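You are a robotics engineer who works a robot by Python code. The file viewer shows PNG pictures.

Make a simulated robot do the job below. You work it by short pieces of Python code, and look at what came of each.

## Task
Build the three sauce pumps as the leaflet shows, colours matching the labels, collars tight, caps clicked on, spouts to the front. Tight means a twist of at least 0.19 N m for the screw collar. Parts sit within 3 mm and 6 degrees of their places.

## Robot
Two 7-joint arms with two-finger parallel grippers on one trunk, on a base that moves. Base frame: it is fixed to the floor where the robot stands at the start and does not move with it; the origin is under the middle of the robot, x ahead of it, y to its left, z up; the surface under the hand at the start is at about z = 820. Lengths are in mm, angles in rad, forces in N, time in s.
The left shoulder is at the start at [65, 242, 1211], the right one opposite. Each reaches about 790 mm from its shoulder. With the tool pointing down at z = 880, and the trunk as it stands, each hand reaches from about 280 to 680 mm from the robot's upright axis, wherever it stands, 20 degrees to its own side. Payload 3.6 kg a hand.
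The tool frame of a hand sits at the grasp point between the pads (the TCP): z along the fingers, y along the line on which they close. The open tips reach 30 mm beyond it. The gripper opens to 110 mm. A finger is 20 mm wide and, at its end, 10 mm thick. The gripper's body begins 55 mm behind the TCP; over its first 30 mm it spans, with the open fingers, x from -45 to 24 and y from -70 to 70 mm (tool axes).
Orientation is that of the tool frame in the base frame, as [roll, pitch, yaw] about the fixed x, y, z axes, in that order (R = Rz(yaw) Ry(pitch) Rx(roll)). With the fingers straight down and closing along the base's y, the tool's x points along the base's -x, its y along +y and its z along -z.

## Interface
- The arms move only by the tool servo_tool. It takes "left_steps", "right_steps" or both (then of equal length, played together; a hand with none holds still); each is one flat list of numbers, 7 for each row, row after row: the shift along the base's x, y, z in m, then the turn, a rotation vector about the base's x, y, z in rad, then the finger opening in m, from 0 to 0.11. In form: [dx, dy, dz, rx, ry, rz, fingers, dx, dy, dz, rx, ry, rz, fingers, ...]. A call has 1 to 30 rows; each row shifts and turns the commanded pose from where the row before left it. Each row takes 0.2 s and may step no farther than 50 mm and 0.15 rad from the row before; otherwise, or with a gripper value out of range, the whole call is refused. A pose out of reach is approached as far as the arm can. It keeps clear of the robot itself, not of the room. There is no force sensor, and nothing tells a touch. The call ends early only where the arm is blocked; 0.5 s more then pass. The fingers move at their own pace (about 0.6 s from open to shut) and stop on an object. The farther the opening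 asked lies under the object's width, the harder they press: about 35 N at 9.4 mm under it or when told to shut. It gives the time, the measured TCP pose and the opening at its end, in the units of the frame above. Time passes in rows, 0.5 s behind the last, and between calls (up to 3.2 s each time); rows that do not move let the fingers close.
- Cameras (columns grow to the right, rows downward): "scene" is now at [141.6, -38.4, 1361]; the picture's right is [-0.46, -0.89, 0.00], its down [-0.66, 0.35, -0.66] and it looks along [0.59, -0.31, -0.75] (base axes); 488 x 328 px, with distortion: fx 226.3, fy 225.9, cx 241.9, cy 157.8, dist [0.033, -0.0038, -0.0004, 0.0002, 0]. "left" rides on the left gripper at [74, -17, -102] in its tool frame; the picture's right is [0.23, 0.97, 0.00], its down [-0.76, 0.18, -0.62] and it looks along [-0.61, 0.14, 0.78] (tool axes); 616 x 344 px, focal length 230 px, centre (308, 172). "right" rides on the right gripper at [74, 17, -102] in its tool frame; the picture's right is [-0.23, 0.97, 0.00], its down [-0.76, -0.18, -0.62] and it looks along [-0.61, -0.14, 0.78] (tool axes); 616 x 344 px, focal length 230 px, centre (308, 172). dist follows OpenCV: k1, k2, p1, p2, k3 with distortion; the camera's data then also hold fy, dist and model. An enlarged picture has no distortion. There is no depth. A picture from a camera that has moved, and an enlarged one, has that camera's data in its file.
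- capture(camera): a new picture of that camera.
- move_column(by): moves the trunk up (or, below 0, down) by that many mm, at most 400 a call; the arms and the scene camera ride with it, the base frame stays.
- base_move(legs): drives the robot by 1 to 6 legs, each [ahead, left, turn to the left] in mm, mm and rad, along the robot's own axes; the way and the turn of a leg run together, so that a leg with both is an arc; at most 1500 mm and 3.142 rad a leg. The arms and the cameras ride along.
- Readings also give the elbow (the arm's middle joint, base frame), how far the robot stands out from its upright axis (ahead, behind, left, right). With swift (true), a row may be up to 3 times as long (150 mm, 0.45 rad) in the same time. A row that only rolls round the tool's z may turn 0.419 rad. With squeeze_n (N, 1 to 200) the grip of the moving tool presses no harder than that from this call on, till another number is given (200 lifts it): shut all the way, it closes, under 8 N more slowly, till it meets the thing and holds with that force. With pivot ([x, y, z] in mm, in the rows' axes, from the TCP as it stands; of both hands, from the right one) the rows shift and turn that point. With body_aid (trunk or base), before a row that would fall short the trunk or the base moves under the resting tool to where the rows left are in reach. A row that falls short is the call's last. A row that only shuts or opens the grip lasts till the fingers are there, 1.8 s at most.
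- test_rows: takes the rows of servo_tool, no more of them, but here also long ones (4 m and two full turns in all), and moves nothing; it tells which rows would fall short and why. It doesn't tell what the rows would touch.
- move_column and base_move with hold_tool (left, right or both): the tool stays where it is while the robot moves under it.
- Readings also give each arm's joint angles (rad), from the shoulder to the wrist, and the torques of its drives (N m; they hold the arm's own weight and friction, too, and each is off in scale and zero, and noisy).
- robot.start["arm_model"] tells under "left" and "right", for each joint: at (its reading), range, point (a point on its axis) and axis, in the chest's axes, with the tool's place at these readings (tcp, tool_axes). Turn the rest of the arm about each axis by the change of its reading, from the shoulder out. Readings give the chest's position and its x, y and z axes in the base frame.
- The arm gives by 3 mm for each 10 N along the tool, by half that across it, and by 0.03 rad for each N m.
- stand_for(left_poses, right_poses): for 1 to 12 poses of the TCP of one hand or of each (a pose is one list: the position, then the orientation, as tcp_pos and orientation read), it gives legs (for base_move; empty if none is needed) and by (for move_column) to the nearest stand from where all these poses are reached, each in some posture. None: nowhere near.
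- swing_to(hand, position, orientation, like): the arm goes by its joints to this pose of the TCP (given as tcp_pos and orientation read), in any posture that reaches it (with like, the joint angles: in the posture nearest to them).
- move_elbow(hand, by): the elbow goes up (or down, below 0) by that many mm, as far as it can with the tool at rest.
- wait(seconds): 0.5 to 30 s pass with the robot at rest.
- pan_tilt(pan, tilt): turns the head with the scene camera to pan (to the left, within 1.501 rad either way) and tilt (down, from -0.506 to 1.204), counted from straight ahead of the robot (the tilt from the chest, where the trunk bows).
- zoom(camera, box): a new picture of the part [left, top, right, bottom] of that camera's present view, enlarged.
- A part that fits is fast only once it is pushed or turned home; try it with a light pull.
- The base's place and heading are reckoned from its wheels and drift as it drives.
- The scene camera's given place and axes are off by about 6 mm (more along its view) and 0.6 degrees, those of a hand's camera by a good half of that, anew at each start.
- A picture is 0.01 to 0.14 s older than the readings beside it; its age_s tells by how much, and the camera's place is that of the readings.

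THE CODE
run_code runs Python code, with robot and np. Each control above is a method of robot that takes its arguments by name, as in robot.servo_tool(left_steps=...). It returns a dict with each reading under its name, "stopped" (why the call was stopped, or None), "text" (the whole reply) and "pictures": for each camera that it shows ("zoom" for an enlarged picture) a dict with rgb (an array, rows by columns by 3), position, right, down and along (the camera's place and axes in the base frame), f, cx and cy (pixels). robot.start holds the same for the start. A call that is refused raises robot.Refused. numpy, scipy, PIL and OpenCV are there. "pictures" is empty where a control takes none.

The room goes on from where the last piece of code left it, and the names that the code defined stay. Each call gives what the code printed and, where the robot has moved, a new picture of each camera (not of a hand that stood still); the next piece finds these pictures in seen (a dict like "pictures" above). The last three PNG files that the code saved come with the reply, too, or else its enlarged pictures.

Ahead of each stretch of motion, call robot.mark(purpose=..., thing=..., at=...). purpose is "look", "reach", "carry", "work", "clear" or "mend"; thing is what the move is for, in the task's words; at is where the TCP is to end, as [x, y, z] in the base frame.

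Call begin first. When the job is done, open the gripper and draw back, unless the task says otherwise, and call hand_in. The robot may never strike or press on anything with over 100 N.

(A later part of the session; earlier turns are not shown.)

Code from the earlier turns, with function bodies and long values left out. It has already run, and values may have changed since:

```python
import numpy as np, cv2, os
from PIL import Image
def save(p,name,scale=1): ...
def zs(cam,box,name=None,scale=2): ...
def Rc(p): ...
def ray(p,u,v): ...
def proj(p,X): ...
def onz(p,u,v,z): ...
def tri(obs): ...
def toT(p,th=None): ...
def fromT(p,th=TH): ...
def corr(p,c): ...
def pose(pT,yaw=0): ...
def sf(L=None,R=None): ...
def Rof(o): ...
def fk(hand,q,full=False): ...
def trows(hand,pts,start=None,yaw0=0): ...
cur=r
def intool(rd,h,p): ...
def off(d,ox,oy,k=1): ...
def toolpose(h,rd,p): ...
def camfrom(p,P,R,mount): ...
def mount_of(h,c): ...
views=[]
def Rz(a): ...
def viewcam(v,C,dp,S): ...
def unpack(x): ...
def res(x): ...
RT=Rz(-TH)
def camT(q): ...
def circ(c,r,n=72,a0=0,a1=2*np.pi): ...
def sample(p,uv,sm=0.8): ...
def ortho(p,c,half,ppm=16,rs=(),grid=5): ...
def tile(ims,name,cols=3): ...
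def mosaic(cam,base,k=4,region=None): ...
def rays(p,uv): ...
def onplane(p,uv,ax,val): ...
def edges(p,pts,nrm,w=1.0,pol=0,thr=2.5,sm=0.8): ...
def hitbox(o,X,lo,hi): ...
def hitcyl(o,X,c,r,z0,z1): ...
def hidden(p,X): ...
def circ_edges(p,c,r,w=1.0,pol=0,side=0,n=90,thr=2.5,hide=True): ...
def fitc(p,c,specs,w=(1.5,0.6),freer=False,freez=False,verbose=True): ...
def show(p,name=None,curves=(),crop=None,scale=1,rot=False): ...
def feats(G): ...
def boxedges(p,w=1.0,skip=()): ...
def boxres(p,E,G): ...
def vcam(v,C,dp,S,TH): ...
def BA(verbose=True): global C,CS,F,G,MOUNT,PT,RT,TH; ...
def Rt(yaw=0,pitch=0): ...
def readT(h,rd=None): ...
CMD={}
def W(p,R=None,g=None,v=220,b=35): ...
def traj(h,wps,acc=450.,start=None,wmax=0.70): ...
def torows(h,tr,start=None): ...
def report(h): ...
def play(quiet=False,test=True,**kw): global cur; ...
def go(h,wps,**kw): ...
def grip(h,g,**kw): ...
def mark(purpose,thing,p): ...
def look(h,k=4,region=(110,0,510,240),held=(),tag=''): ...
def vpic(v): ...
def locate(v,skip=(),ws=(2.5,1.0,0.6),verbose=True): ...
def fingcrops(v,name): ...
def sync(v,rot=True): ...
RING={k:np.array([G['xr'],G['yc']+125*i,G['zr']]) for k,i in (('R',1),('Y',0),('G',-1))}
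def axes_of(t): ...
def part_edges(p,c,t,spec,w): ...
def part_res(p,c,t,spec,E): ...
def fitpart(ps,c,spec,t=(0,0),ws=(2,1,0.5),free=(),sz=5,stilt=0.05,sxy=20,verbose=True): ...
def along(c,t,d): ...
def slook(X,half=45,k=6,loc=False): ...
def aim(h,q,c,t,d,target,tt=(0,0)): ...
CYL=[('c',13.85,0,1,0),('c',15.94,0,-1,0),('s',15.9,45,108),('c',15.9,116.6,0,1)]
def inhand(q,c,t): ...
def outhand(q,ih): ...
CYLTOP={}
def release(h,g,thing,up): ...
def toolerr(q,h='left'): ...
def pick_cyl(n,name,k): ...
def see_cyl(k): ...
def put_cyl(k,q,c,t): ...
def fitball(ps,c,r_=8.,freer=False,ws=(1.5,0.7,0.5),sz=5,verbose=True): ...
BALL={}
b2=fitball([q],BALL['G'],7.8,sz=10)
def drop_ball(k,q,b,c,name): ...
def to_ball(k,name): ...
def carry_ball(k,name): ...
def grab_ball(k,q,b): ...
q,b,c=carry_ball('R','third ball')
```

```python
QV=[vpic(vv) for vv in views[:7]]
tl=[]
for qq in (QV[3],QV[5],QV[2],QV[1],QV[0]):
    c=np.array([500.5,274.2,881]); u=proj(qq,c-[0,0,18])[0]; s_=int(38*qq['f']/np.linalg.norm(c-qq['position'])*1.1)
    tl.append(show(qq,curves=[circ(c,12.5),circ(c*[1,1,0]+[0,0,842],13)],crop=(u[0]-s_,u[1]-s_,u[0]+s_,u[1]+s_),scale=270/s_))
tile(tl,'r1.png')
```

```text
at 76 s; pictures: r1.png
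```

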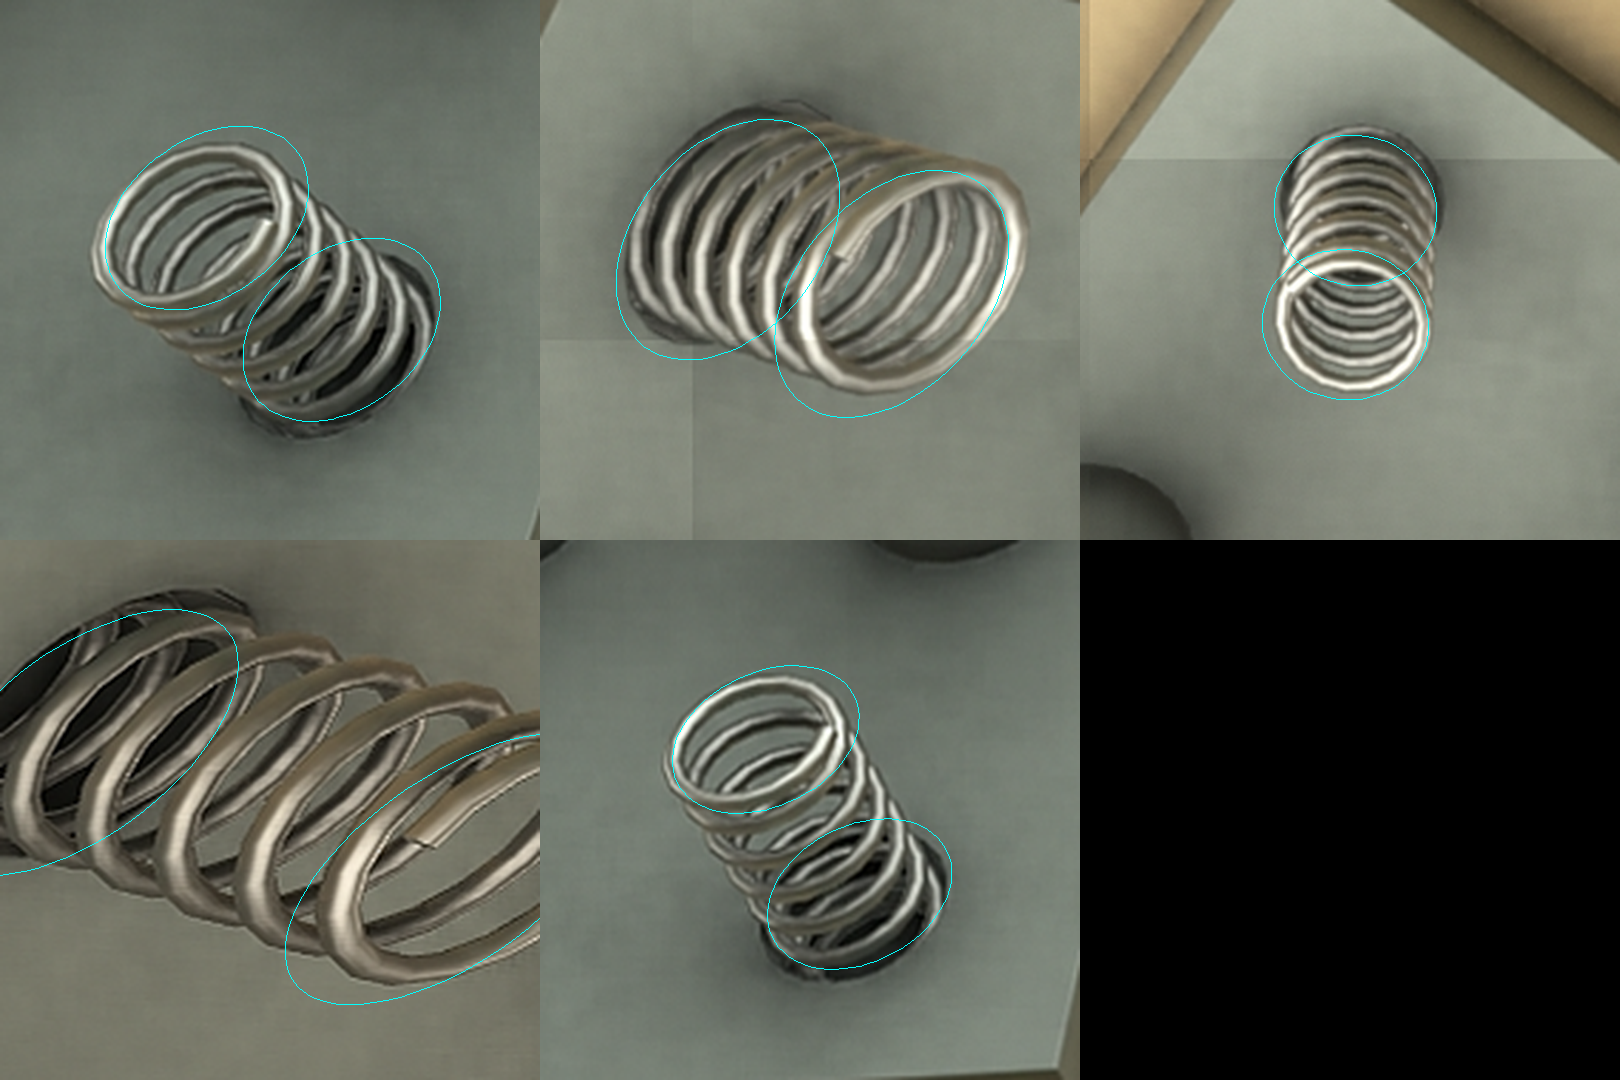

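```python
SPR={'R':np.array([498.3,274.4,883.]),'Y':np.array([498.3,349.3,883.]),'G':np.array([498.3,424.2,883.])}
def to_spring(k,name):
    P=CMD['left'][0].copy(); pre=SPR[k]+[0,0,50]
    mark('reach',name,SPR[k]+[0,0,13])
    go('left',[W(P+[0,0,28],b=14),W(SPR[k]*[1,1,0]+[10,-15,1030],Rt(),0.046,b=50),W(pre+[0,0,25],b=20),W(pre)])
to_spring('R','first spring')
v=look('left',region=(154,0,462,160),tag='pre spring'); q=vpic(v)
show(q,'r1.png',curves=[circ(SPR['R']-[0,0,1.1],12),circ(SPR['R']*[1,1,0]+[0,0,842],13.5),circ(SPR['Y']-[0,0,1.1],12)],scale=1.4)
print(toolerr(q))
```

```text
left t=78.8 at [496.57 275.28 932.9 ] err [-1.73  0.88 -0.1 ] rot [ 2. -1. -5.] gap 45.4 q [ 1.73  1.26 -1.96  2.32  1.79 -1.56  1.54] tq [ 8.64  1.21  5.94 -0.2  -0.13 -0.17  0.22]
(array([-1.78,  0.74, -0.41]), array([ 0., -0., -0.]))
at 79 s; pictures: scene, left, r1.png
```

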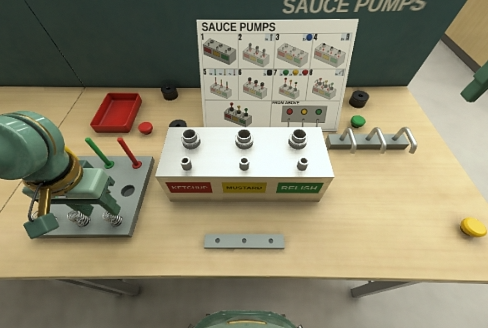

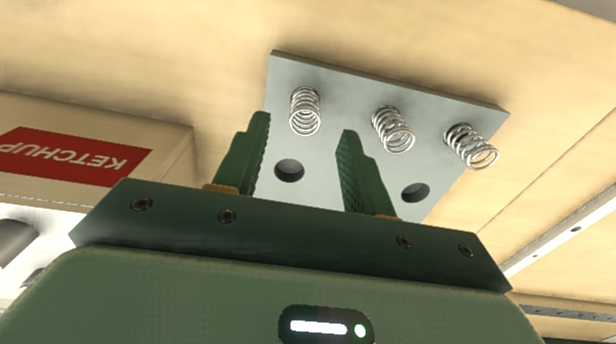

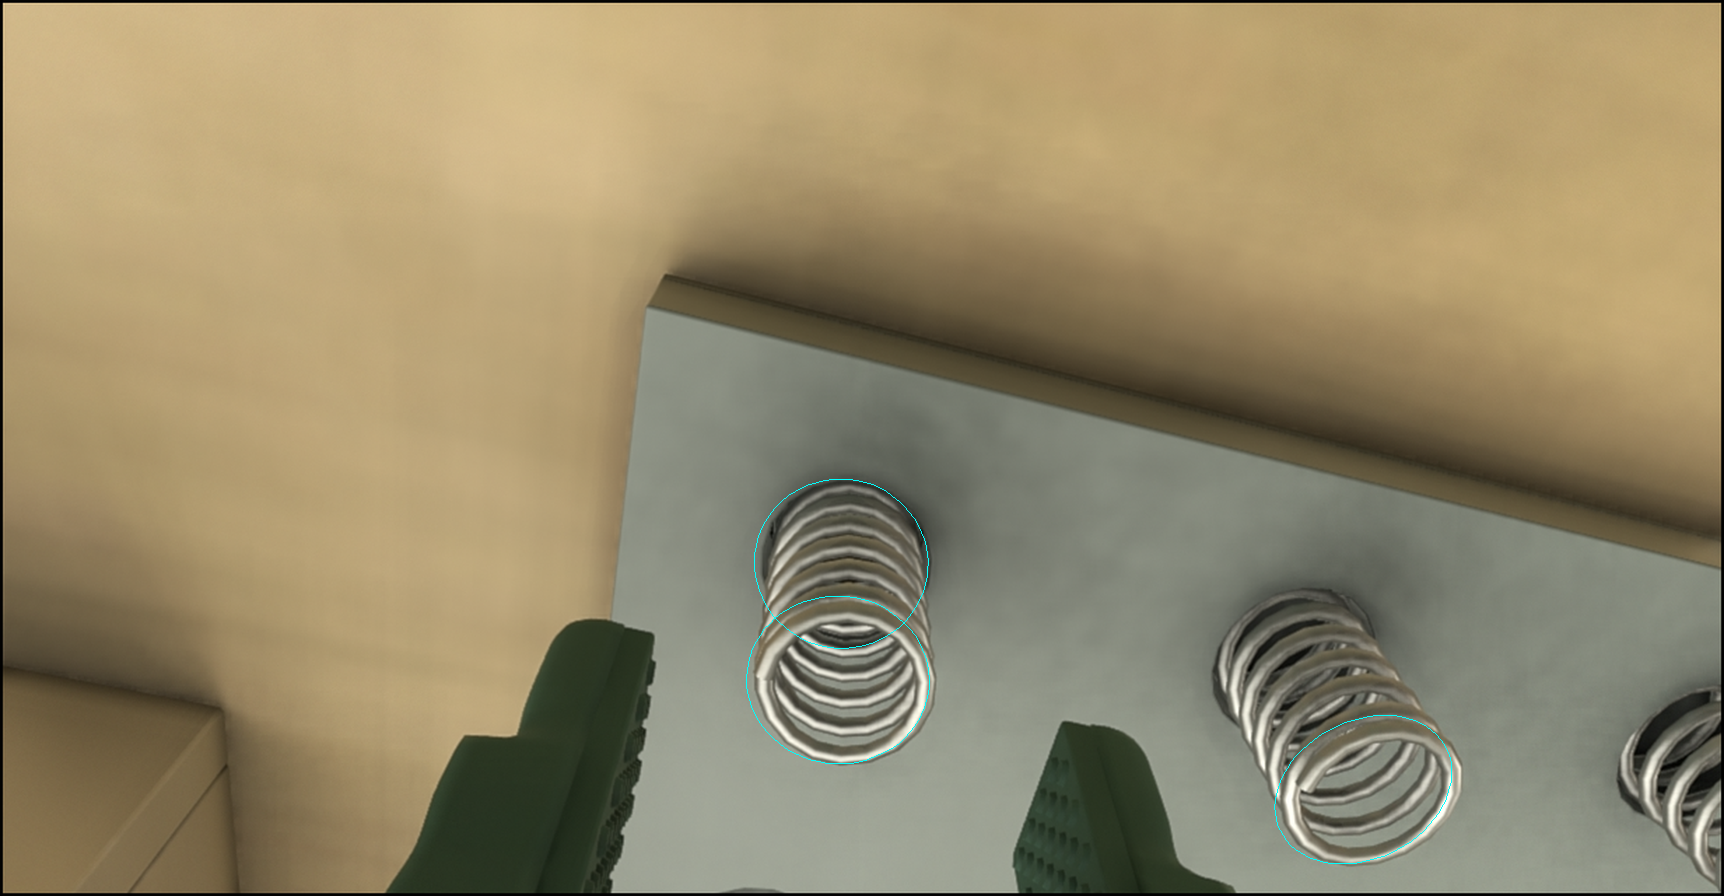

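```python
def carry_spring(k,q,c,name):
    g=CMD['left'][0]+(c+[0,0,13]-q['tool'][0]); assert np.linalg.norm(g-SPR[k]-[0,0,13])<4
    go('left',[W(g,v=70)],quiet=True); grip('left',0.0,squeeze_n=15); assert 20<cur['left_finger_gap']<26
    T=CYLTOP[k]
    mark('carry',name+' into its cylinder',T+[0,0,32])
    go('left',[W(g+[0,0,22],v=50,b=5),W(g+[10,-10,170],b=60),W(T+[-8,12,92],b=8),W(T+[0,0,82])])
def see_over(k,held,reg=(110,0,510,200)):
    v=look('left',region=reg,held=held,tag='over '+k); v['occ']=[(RING[j],22,955,975) for j in CYLTOP]; q=locate(v,skip=['ri','ro'],verbose=False); q['held']=held; q['occ']=[]
    vs=slook(RING[k]*[1,0.8,1]+[-10,0,45],(80,65)); vs['occ']=[(RING[k],22,960,1100)]+v['occ']; qs=locate(vs,skip=['ri','ro'],verbose=False); qs['occ']=[]
    print('  tool',q['tool'][0],'err',toolerr(q)[0],toolerr(q)[1]*1000,'dp',RT@v['dp'][:3],RT@vs['dp'][:3])
    return v,q,qs
carry_spring('R',q,np.array([498.3,275.2,883]),'first spring')
v,q,qs=see_over('R',[(13,10,72)])
top=q['tool'][0]-[0,0,13]
cv=[circ(top-[0,0,1.1],11.8),circ(top-[0,0,56],11.8),circ(CYLTOP['R'],16)]
q['dots']=[];qs['dots']=[]
u=proj(qs,top-[0,0,40])[0]
tile([show(q,curves=cv,crop=(650,230,920,680),scale=2.4),show(qs,curves=cv,crop=(u[0]-135,u[1]-225,u[0]+135,u[1]+225),scale=2.4)],'r1.png')
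```

```text
left t=81.4 at [499.74 275.   896.2 ] err [-0.35  0.54 -0.21] rot [ 2.  1. -5.] gap 23.7 q [ 1.62  1.22 -1.97  2.26  1.66 -1.46  1.52] tq [ 8.95  1.4   5.89 -0.66 -0.06 -0.2   0.14]
left t=84.5 at [ 651.4   105.35 1055.5 ] err [-1.86  1.12  0.14] rot [ 2.  1. -5.] gap 23.6 q [ 1.94  0.53 -1.79  1.68  2.31 -1.75  1.65] tq [15.39  0.82  7.35 -2.93 -0.16 -0.16  0.18]
  tool [ 651.44  104.66 1055.35] err [-1.82  0.42 -0.01] [ 1.38  1.17 -3.17] dp [-0.34 -0.36 -0.25] [-0.09  0.39 -0.2 ]
at 84 s; pictures: scene, left, r1.png
```

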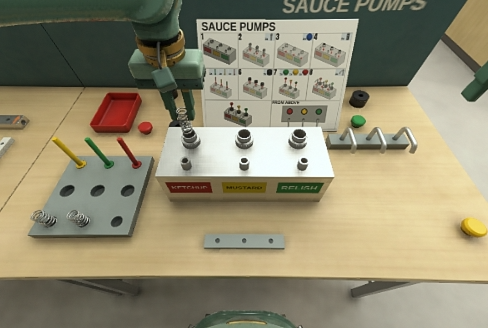

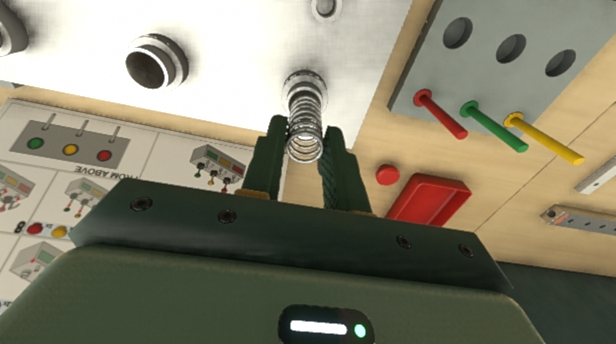

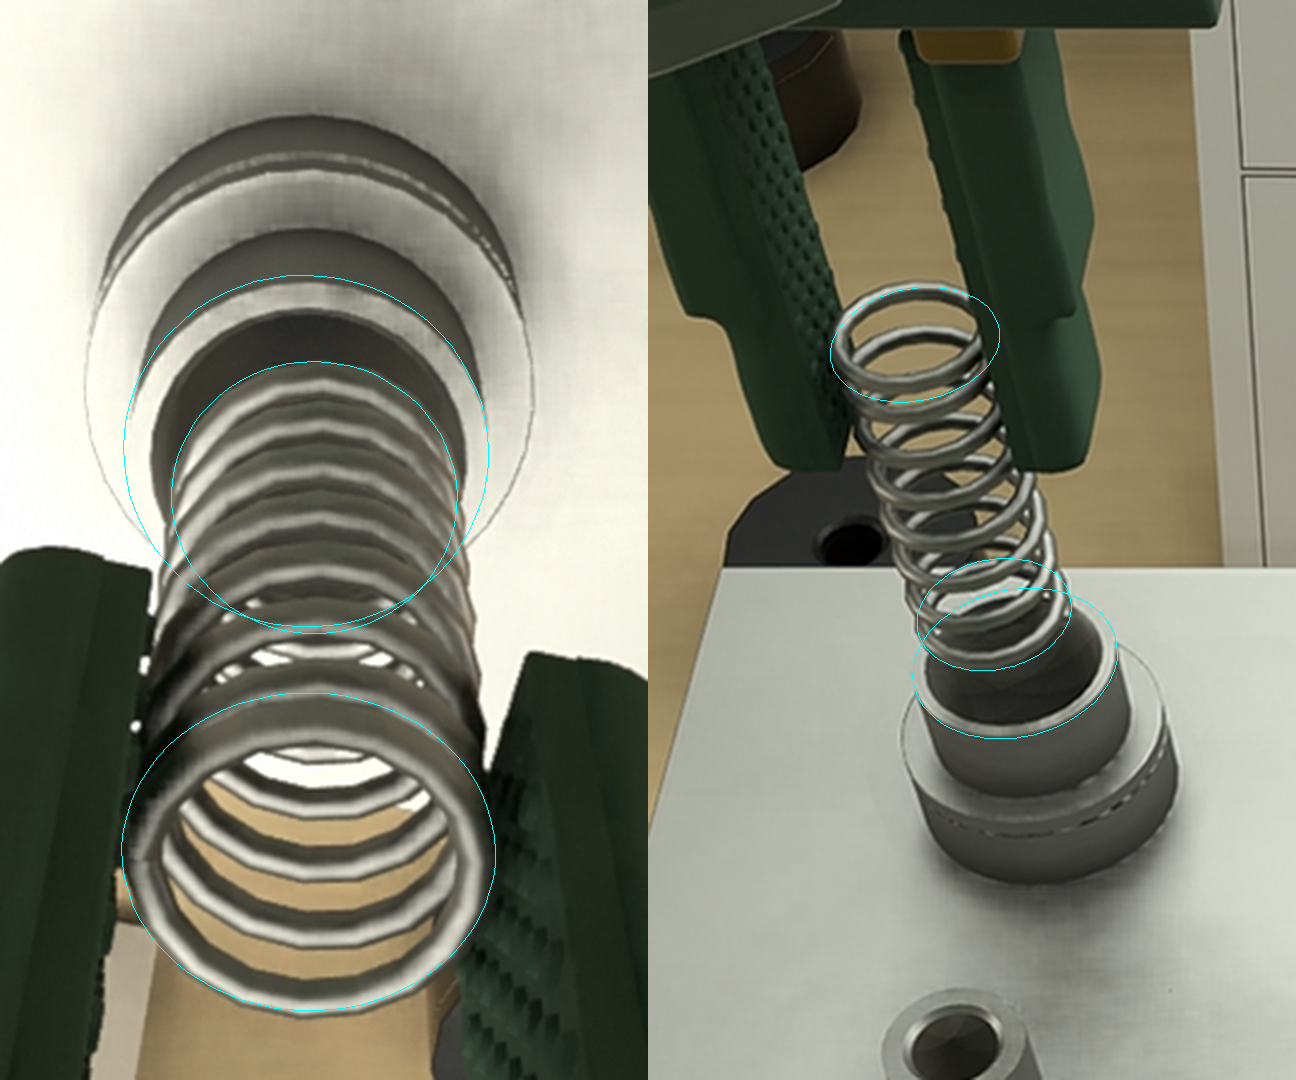

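```python
def mouth(k,q,qs,held_r):
    P=q['tool'][0]; qs['occ']=[(P,held_r,P[2]-75,P[2])]
    c,t,_=fitpart([q,qs],CYLTOP[k],CYL[:2],stilt=0.004,sz=0.3,ws=(1,0.5)); print('  mouth',c-CYLTOP[k]); return c
def put_spring(k,q,c,name,off=(0,0)):
    P,R,_=q['tool']; B=P+R@[0,0,69]+np.r_[off,0]
    d=c-B; Pc=CMD['left'][0]+d     # foot at the rim
    go('left',[W(Pc+[0,0,5],v=35,b=2),W(Pc+[0,0,-8],v=25,b=1),W(Pc+[0,0,-36.5],v=60)])
    ez=readT('left')[0][2]-CMD['left'][0][2]; assert ez<2.5,ez
    mark('clear',name,CMD['left'][0]+[0,0,20]); play(left=[[CMD['left'][0],CMD['left'][1],0.034]]*2,test=False,quiet=True)
    p=robot.capture(camera='left')['pictures']['left']; Image.fromarray(p['rgb'][40:200,220:400]).resize((720,640)).save('r2.png')
def see_spring(k):
    v=look('left',region=(231,60,385,146),tag='pre spring'); q=vpic(v); print(toolerr(q))
    show(q,'r1.png',curves=[circ(SPR[k]-[0,0,1.1],11.8)],scale=2); return q
c=mouth('R',q,qs,13)
put_spring('R',q,c,'first spring')
to_spring('Y','second spring'); q=see_spring('Y')
```

```text
part top [653.78 104.56 973.34] tilt [0.12 0.06] free [] n [[40, 34], [46, 36]] med [0.13, 0.08] sd [0.07 0.04 0.18 3.9  3.92]
  mouth [ 0.52  0.33 -0.03]
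left t=86.1 at [ 654.15  105.55 1005.4 ] err [-1.53  1.5  -0.45] rot [ 3.  3. -6.] gap 23.6 q [ 1.84  0.52 -1.81  1.67  2.19 -1.67  1.62] tq [15.8   0.88  7.23 -2.73 -0.41 -0.08  0.14]
left t=89.8 at [497.54 350.62 932.6 ] err [-0.76  1.32 -0.4 ] rot [ 1. -1. -3.] gap 45.5 q [ 1.74  1.47 -1.95  2.23  1.83 -1.56  1.24] tq [ 7.57  1.34  5.95 -0.23 -0.05 -0.27  0.17]
(array([-1.42,  1.91, -0.14]), array([ 0., -0., -0.]))
at 90 s; pictures: scene, left, r2.png, r1.png
```

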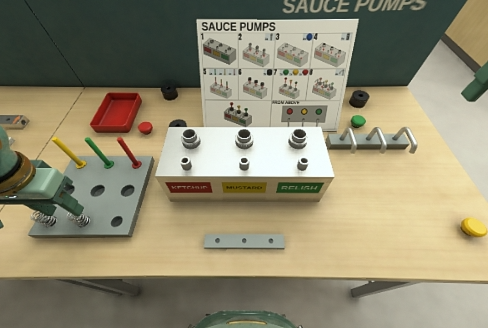

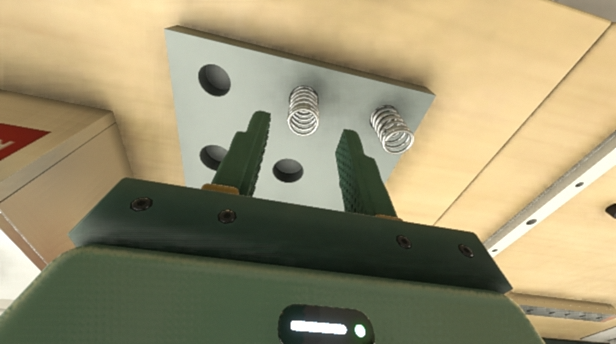

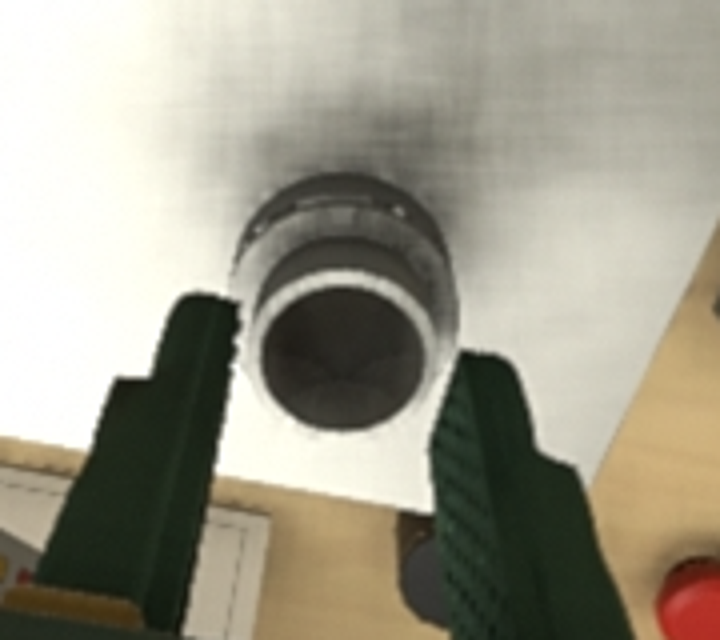

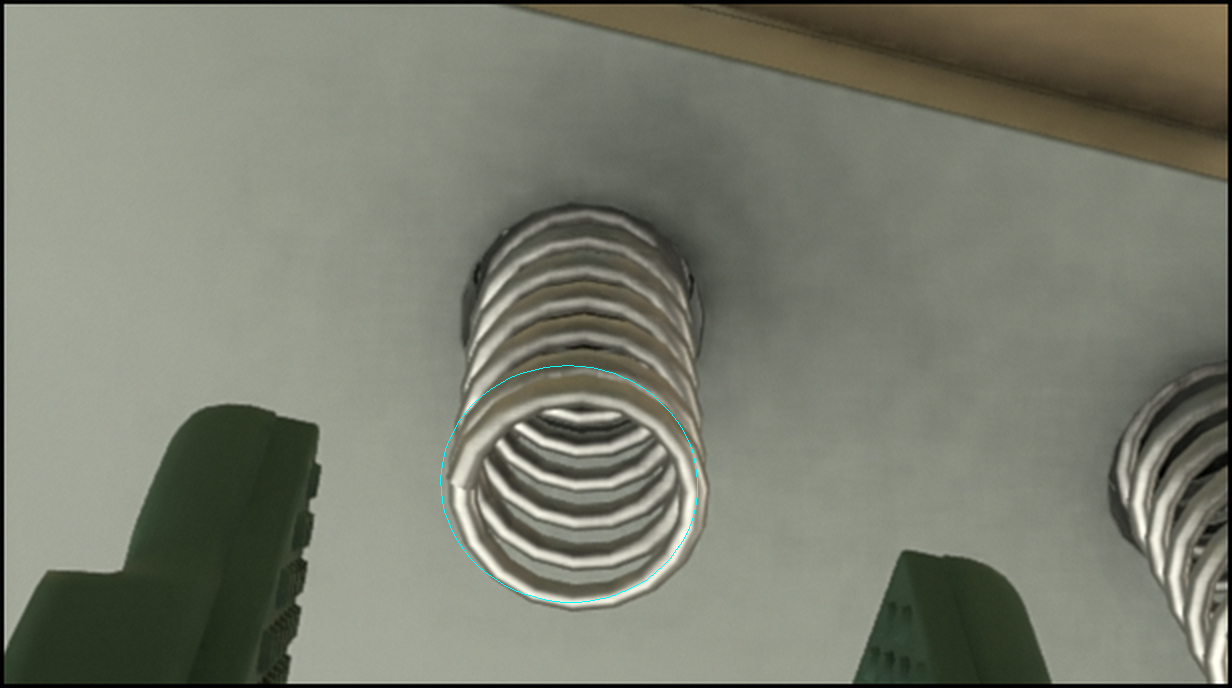

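```python
def chk_spring(k):
    v,q,qs=see_over(k,[(13,10,72)])
    P,R,_=q['tool']; c=mouth(k,q,qs,13)
    cv=[circ(P+R@[0,0,14.1],11.8),circ(P+R@[0,0,69],11.8)]
    q['dots']=[];qs['dots']=[]; u=proj(qs,P-[0,0,53])[0]
    tile([show(q,curves=cv,crop=(650,230,920,680),scale=2.4),show(qs,curves=cv,crop=(u[0]-135,u[1]-225,u[0]+135,u[1]+225),scale=2.4)],'r1.png')
    return q,c
carry_spring('Y',q,np.array([498.6,350.1,883]),'second spring')
q,c=chk_spring('Y')
```

```text
left t=92.8 at [497.75 348.1  895.1 ] err [-2.27 -0.08 -1.04] rot [ 0. -4. -3.] gap 23.6 q [ 1.65  1.43 -1.98  2.19  1.7  -1.43  1.22] tq [ 7.37  2.05  5.72 -0.22  0.11 -0.3   0.22]
left t=96.6 at [ 652.99  -20.01 1055.2 ] err [-0.27  0.76 -0.16] rot [ 0. -2. -2.] gap 23.6 q [ 1.9   0.17 -1.76  1.43  2.33 -1.75  1.77] tq [16.15  2.49  6.87 -2.59 -0.13 -0.12  0.15]
  tool [ 652.9   -19.98 1055.16] err [-0.36  0.78 -0.2 ] [ 0.2  -2.22 -3.45] dp [ 0.25 -0.25 -0.07] [-0.06  0.4  -0.05]
  part top [653.62 -20.45 973.41] tilt [-0.42 -0.1 ] free [] n [[44, 36], [48, 37]] med [0.12, 0.06] sd [0.07 0.04 0.18 3.87 3.92]
  mouth [0.36 0.32 0.05]
at 97 s; pictures: scene, left, r1.png
```

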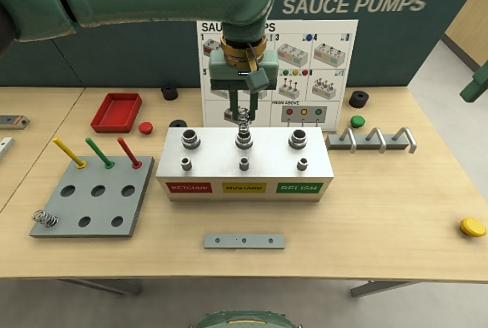

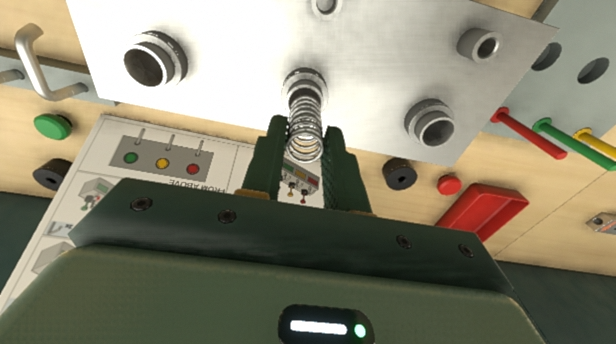

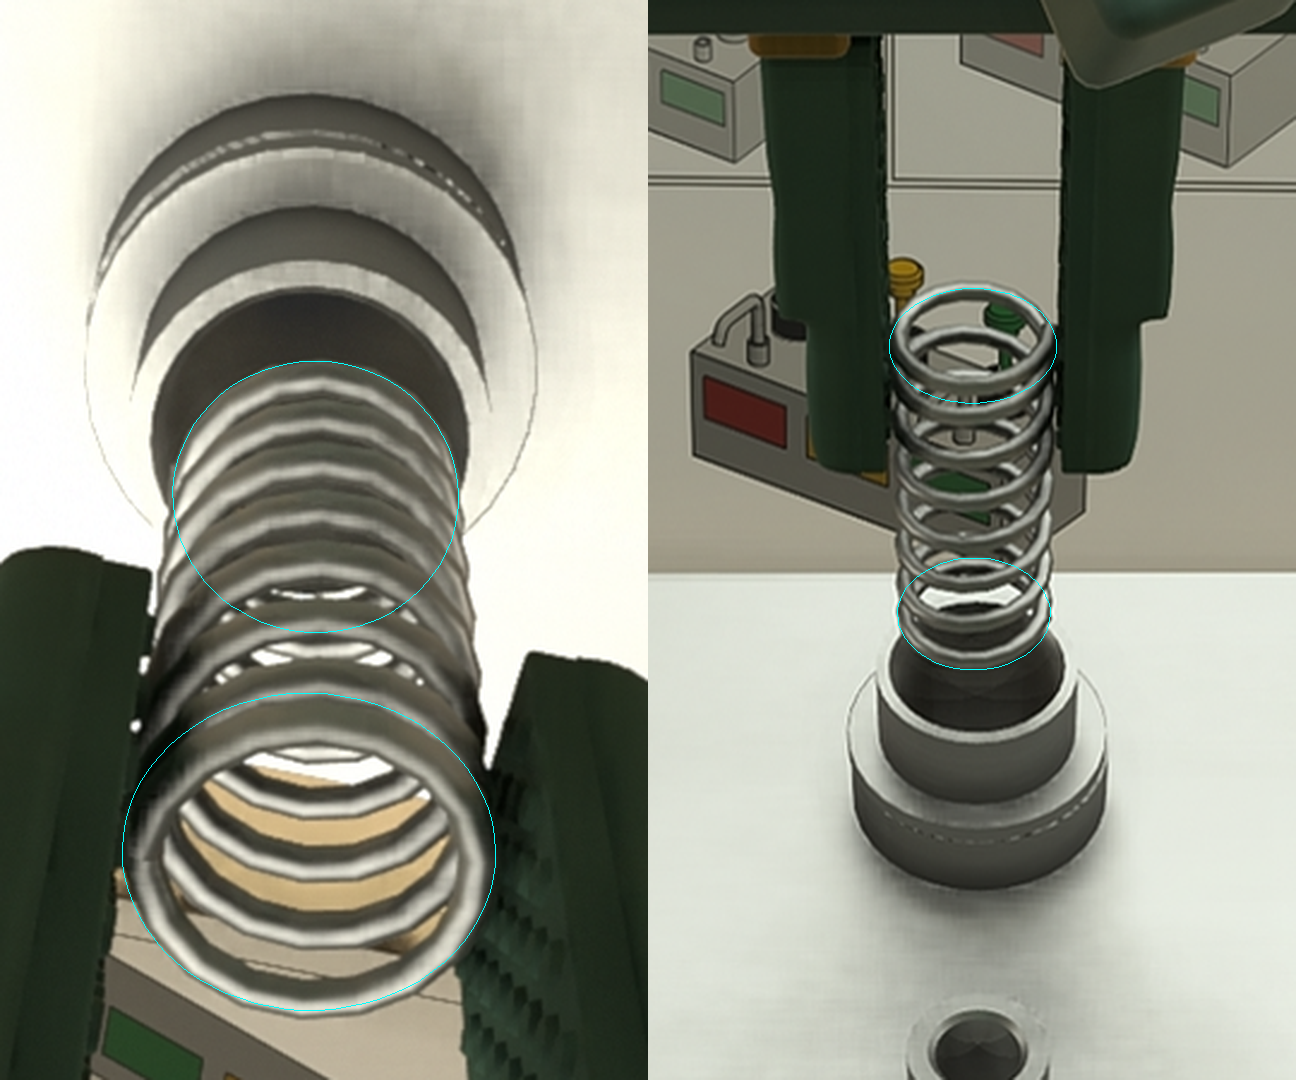

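```python
put_spring('Y',q,c,'second spring')
to_spring('G','third spring'); q=see_spring('G'); os.replace('r1.png','r3.png')
carry_spring('G',q,np.array([498.5,425.0,883]),'third spring')
q,c=chk_spring('G')
```

```text
left t=98.3 at [ 653.86  -21.27 1005.3 ] err [ 0.03 -0.02 -0.82] rot [ 2. -2. -2.] gap 23.6 q [ 1.81  0.16 -1.78  1.43  2.21 -1.67  1.74] tq [16.81  2.34  7.22 -2.32 -0.08 -0.17  0.13]
left t=102.8 at [496.14 425.17 932.  ] err [-2.16  0.97 -1.  ] rot [-1. -1. -7.] gap 45.7 q [ 1.75  1.6  -1.94  2.07  1.87 -1.55  0.94] tq [ 6.2   0.44  6.01 -1.12 -0.17 -0.17  0.09]
(array([-2.04,  1.  , -1.42]), array([-0., -0., -0.]))
left t=105.7 at [497.84 425.24 896.  ] err [-2.7   1.24 -1.42] rot [-1. -1. -5.] gap 23.4 q [ 1.68  1.55 -1.98  2.02  1.77 -1.4   0.9 ] tq [ 6.67  1.63  6.18 -0.72 -0.11 -0.18  0.12]
left t=110.4 at [ 652.42 -145.64 1054.7 ] err [-0.84  0.13 -0.66] rot [-1.  1. -5.] gap 23.4 q [ 1.85 -0.26 -1.72  0.93  2.39 -1.83  1.74] tq [16.51  3.37  5.7  -2.59 -0.14 -0.05  0.09]
  tool [ 652.42 -145.41 1054.49] err [-0.84  0.36 -0.87] [ 0.77  0.3  -3.3 ] dp [ 0.11 -0.55  0.09] [-0.1   0.39 -0.03]
  part top [ 653.69 -145.6   973.47] tilt [-0.02 -0.05] free [] n [[43, 35], [47, 38]] med [0.1, 0.08] sd [0.07 0.04 0.17 3.88 3.92]
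  mouth [0.43 0.16 0.11]
at 110 s; pictures: scene, left, r2.png, r3.png, r1.png
```

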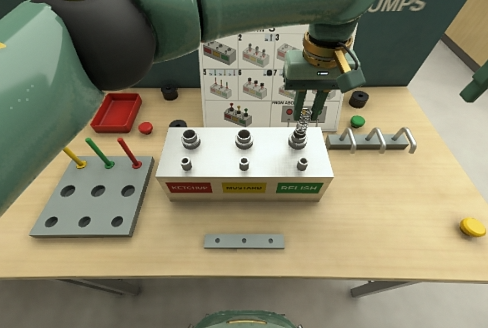

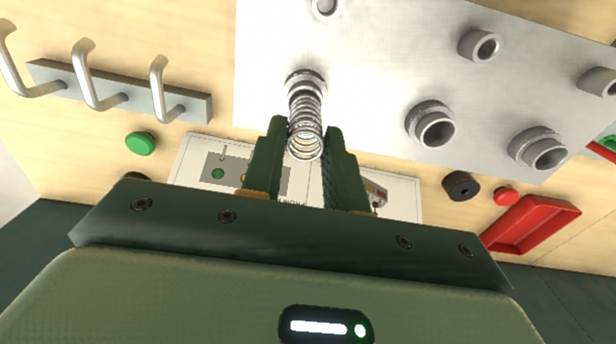

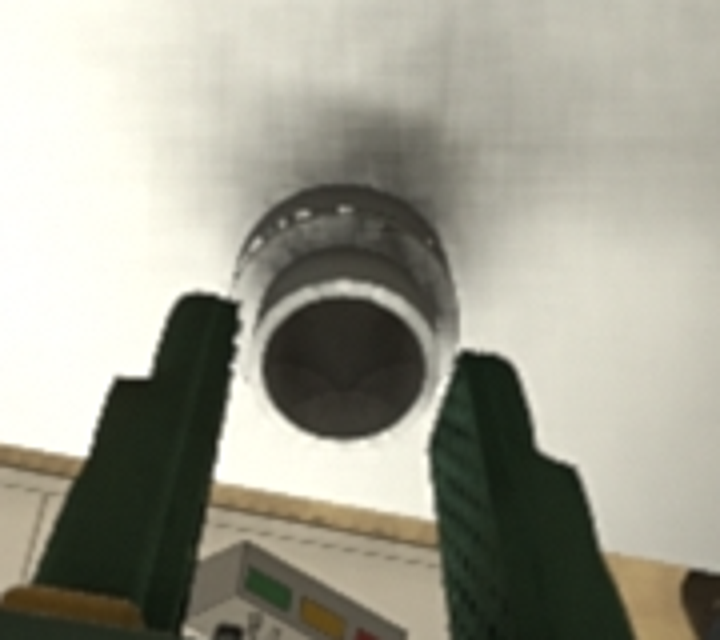

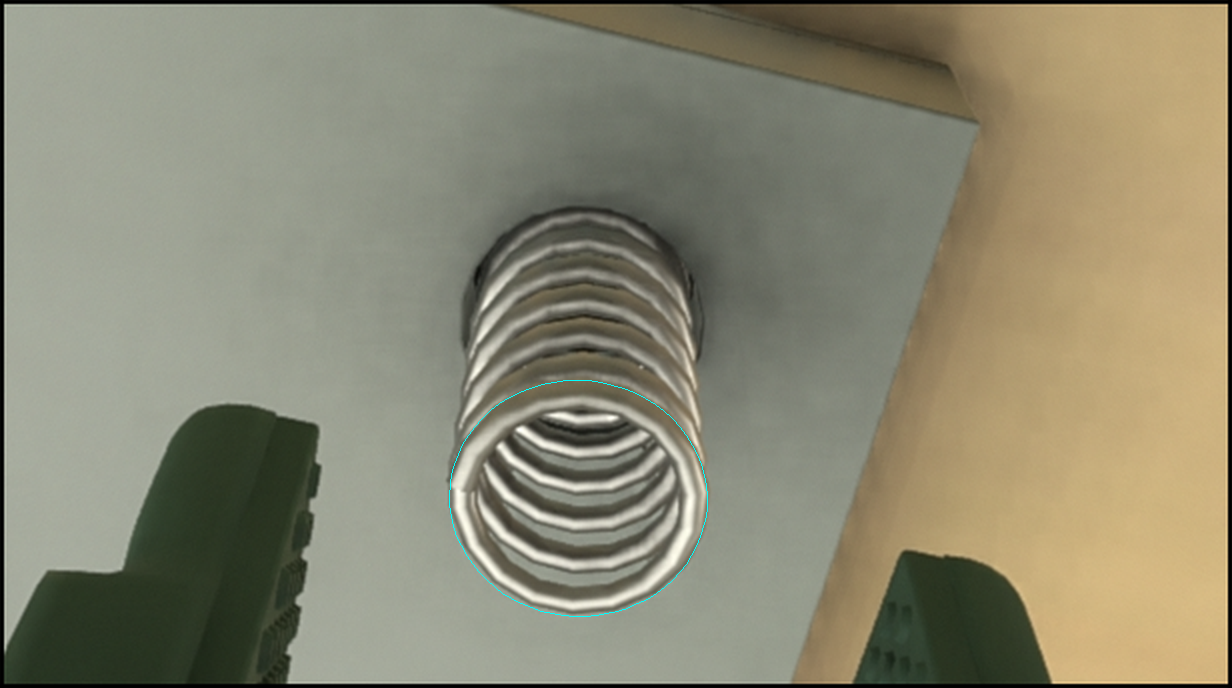

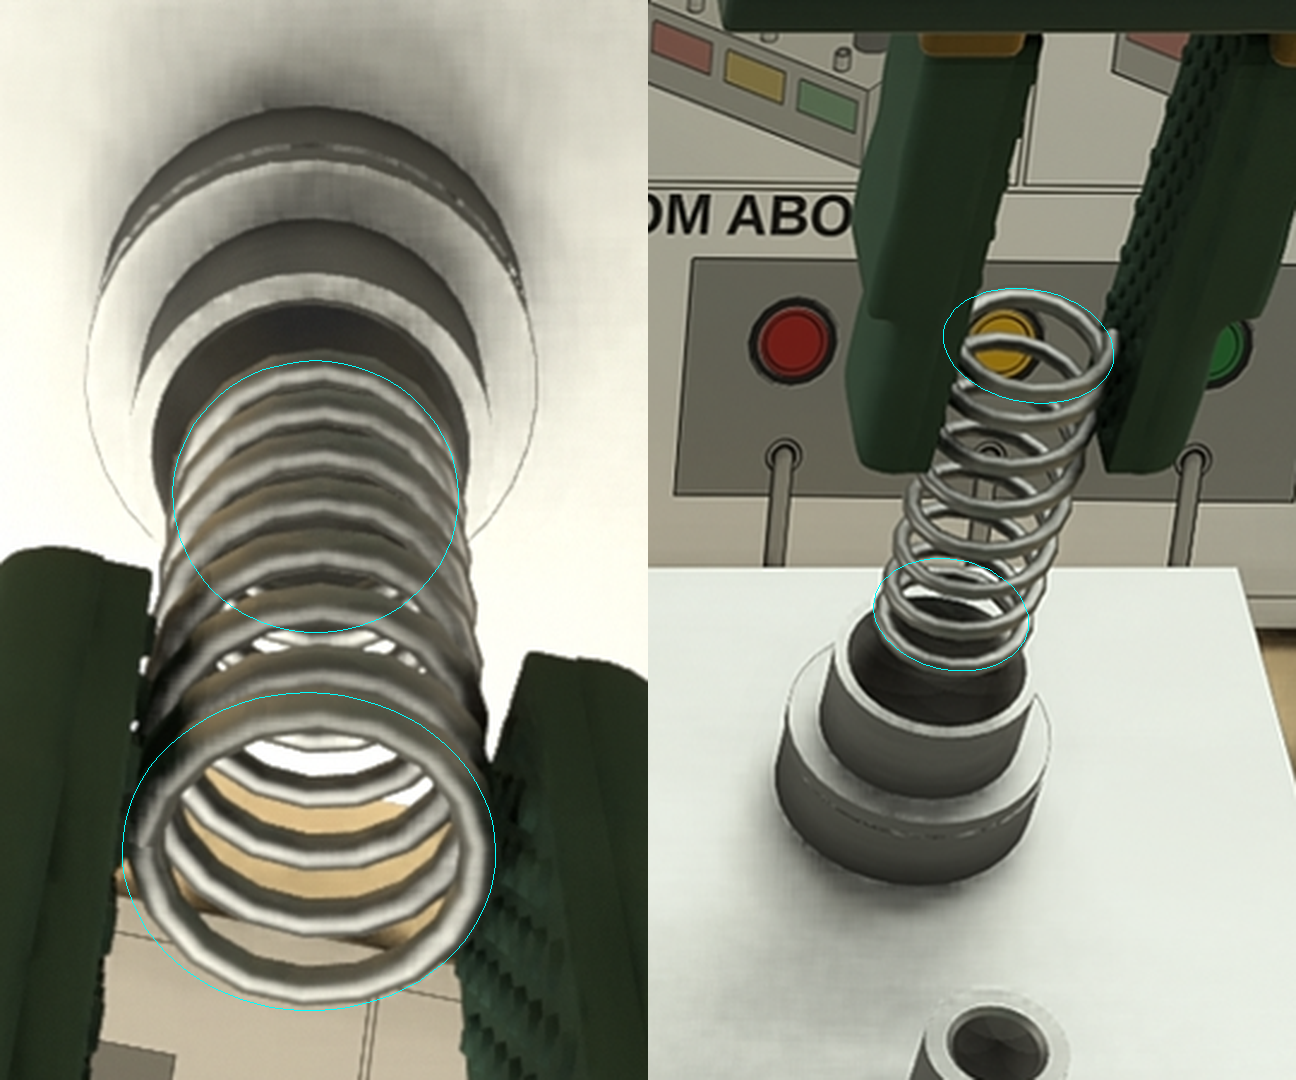

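```python
put_spring('G',q,c,'third spring',off=(-0.9,0))
PL={'R':np.array([658.2,274.2,949.]),'G':np.array([658.2,349.1,949.]),'Y':np.array([658.2,424.,949.])}
PLG=[('s',6,8,85),('c',6,1.0,0,-1),('c',12.3,107,0,0)]
def to_plunger(k,name,zc):
    P=CMD['left'][0].copy(); pre=PL[k]+[0,0,48]
    mark('reach',name,PL[k])
    go('left',[W([P[0],P[1],zc],b=14),W([pre[0],pre[1]-15,max(zc-30,1035)],Rt(),0.036,b=25),W(pre)])
    v=look('left',region=(231,20,385,170),tag='pre plunger'); q=vpic(v); print(toolerr(q))
    c,t,_=fitpart([q],PL[k],PLG[:2],stilt=0.01,sz=0.5,ws=(2,1,0.5)); show(q,'r1.png',scale=1.6,curves=[circ(along(c,t,107),12.3)]); return q,c,t
q,c,t=to_plunger('G','green plunger',1035)
```

```text
left t=112.1 at [ 653.79 -146.57 1005.8 ] err [-1.66 -0.56 -1.04] rot [-1.  1. -5.] gap 23.4 q [ 1.76 -0.27 -1.76  0.91  2.28 -1.74  1.7 ] tq [15.85  2.34  5.26 -2.35 -0.13 -0.13  0.15]
left t=116.3 at [656.38 350.97 995.9 ] err [-1.82  1.87 -1.1 ] rot [ 1. -1. -7.] gap 35.5 q [ 1.74  1.07 -1.71  1.63  2.13 -1.77  1.1 ] tq [13.22  1.71  6.74 -1.56 -0.12 -0.16  0.17]
(array([-1.97,  1.58, -0.66]), array([ 0.  ,  0.  , -0.01]))
  part top [658.22 349.74 948.54] tilt [  0.18 -10.71] free [] n [[48, 38]] med [0.28] sd [0.26 0.07 0.46 1.93 7.8 ]
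at 116 s; pictures: scene, left, r2.png, r1.png
```

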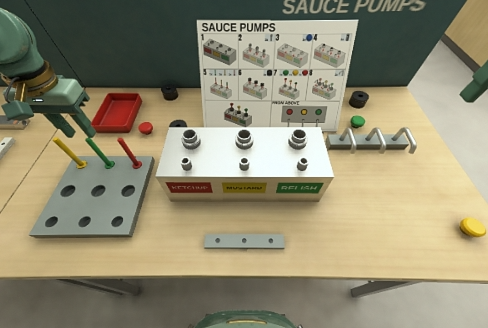

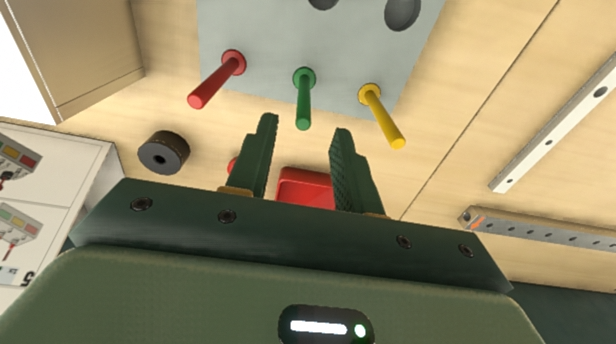

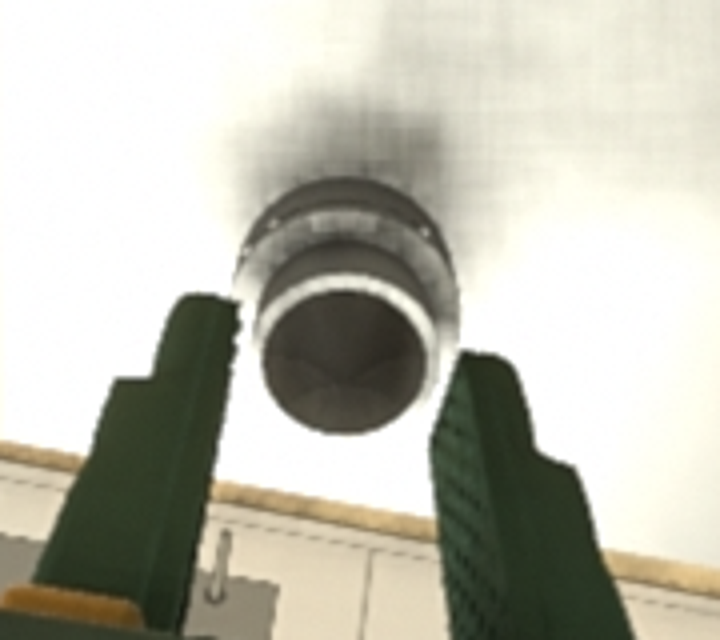

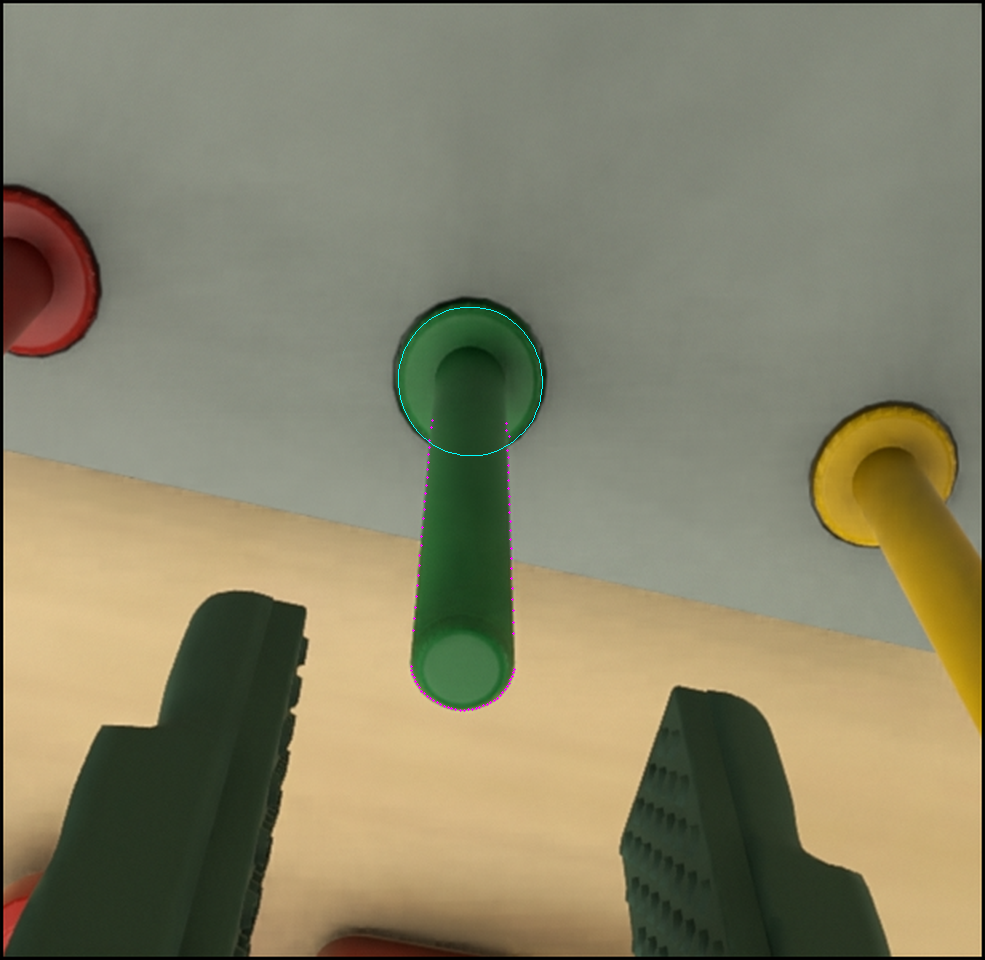

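```python
def carry_plunger(k,q,c,name):
    g=CMD['left'][0]+(np.r_[c[:2],PL[k][2]+2]-q['tool'][0]); assert np.linalg.norm(g-PL[k]-[0,0,2])<4.5
    go('left',[W(g,v=70)],quiet=True); grip('left',0.0,squeeze_n=200); assert 9<cur['left_finger_gap']<14
    T=CYLTOP[k]
    mark('carry',name+' into its cylinder',T+[0,0,82])
    go('left',[W(g+[0,0,24],v=50,b=5),W(g+[0,0,176],b=45),W(T+[0,14,152],b=10),W(T+[0,0,140])])
carry_plunger('G',q,c,'green plunger')
v,q,qs=see_over('G',[(7,0,110),(14,105,128)])
cm=mouth('G',q,qs,13)
q['held']=[]; qs['occ']=[]; q['dots']=[]; qs['dots']=[]
top=q['tool'][0]-[0,0,2]
PLG=[('s',6,35,95),('c',6,1.0,0,-1),('c',12.4,106,0,-0.1),('s',12.4,109,120),('c',12.4,122,0,1)]
c,t,spc=fitpart([q,qs],top,PLG[:2],sz=2)
cv=[circ(along(c,t,d),12.4) for d in (106,122)]
u=proj(qs,top-[0,0,110])[0]; uq=proj(q,top-[0,0,110])[0]
tile([show(q,curves=cv,crop=(uq[0]-110,uq[1]-110,uq[0]+110,uq[1]+330),scale=3),show(qs,curves=cv,crop=(u[0]-110,u[1]-300,u[0]+110,u[1]+140),scale=3)],'r1.png')
```

```text
left t=118.2 at [659.6  348.54 951.4 ] err [-0.59  0.38 -0.26] rot [ 1.  1. -5.] gap 10.7 q [ 1.63  1.04 -1.71  1.59  2.03 -1.65  1.04] tq [13.52  2.12  6.92 -1.42 -0.06 -0.28  0.19]
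left t=122.7 at [ 651.92 -144.98 1112.1 ] err [-1.34  0.78 -1.26] rot [ 1.  1. -5.] gap 10.7 q [ 1.98 -0.28 -1.69  0.87  2.54 -1.95  1.76] tq [15.22  4.08  4.8  -3.79 -0.12 -0.13  0.14]
  tool [ 652.05 -145.25 1112.97] err [-1.21  0.52 -0.39] [ 1.61  0.36 -2.73] dp [0.41 0.16 0.48] [-0.16  0.41 -0.08]
  part top [ 653.8  -145.66  973.42] tilt [-0.13 -0.06] free [] n [[32, 34], [54, 38]] med [0.09, 0.08] sd [0.07 0.05 0.16 3.9  3.93]
  mouth [0.54 0.1  0.06]
  part top [ 650.81 -145.46 1110.87] tilt [  3.44 -12.85] free [] n [[38, 14], [38, 4]] med [0.27, 0.12] sd [0.39 0.14 0.47 2.19 6.37]
at 123 s; pictures: scene, left, r1.png
```

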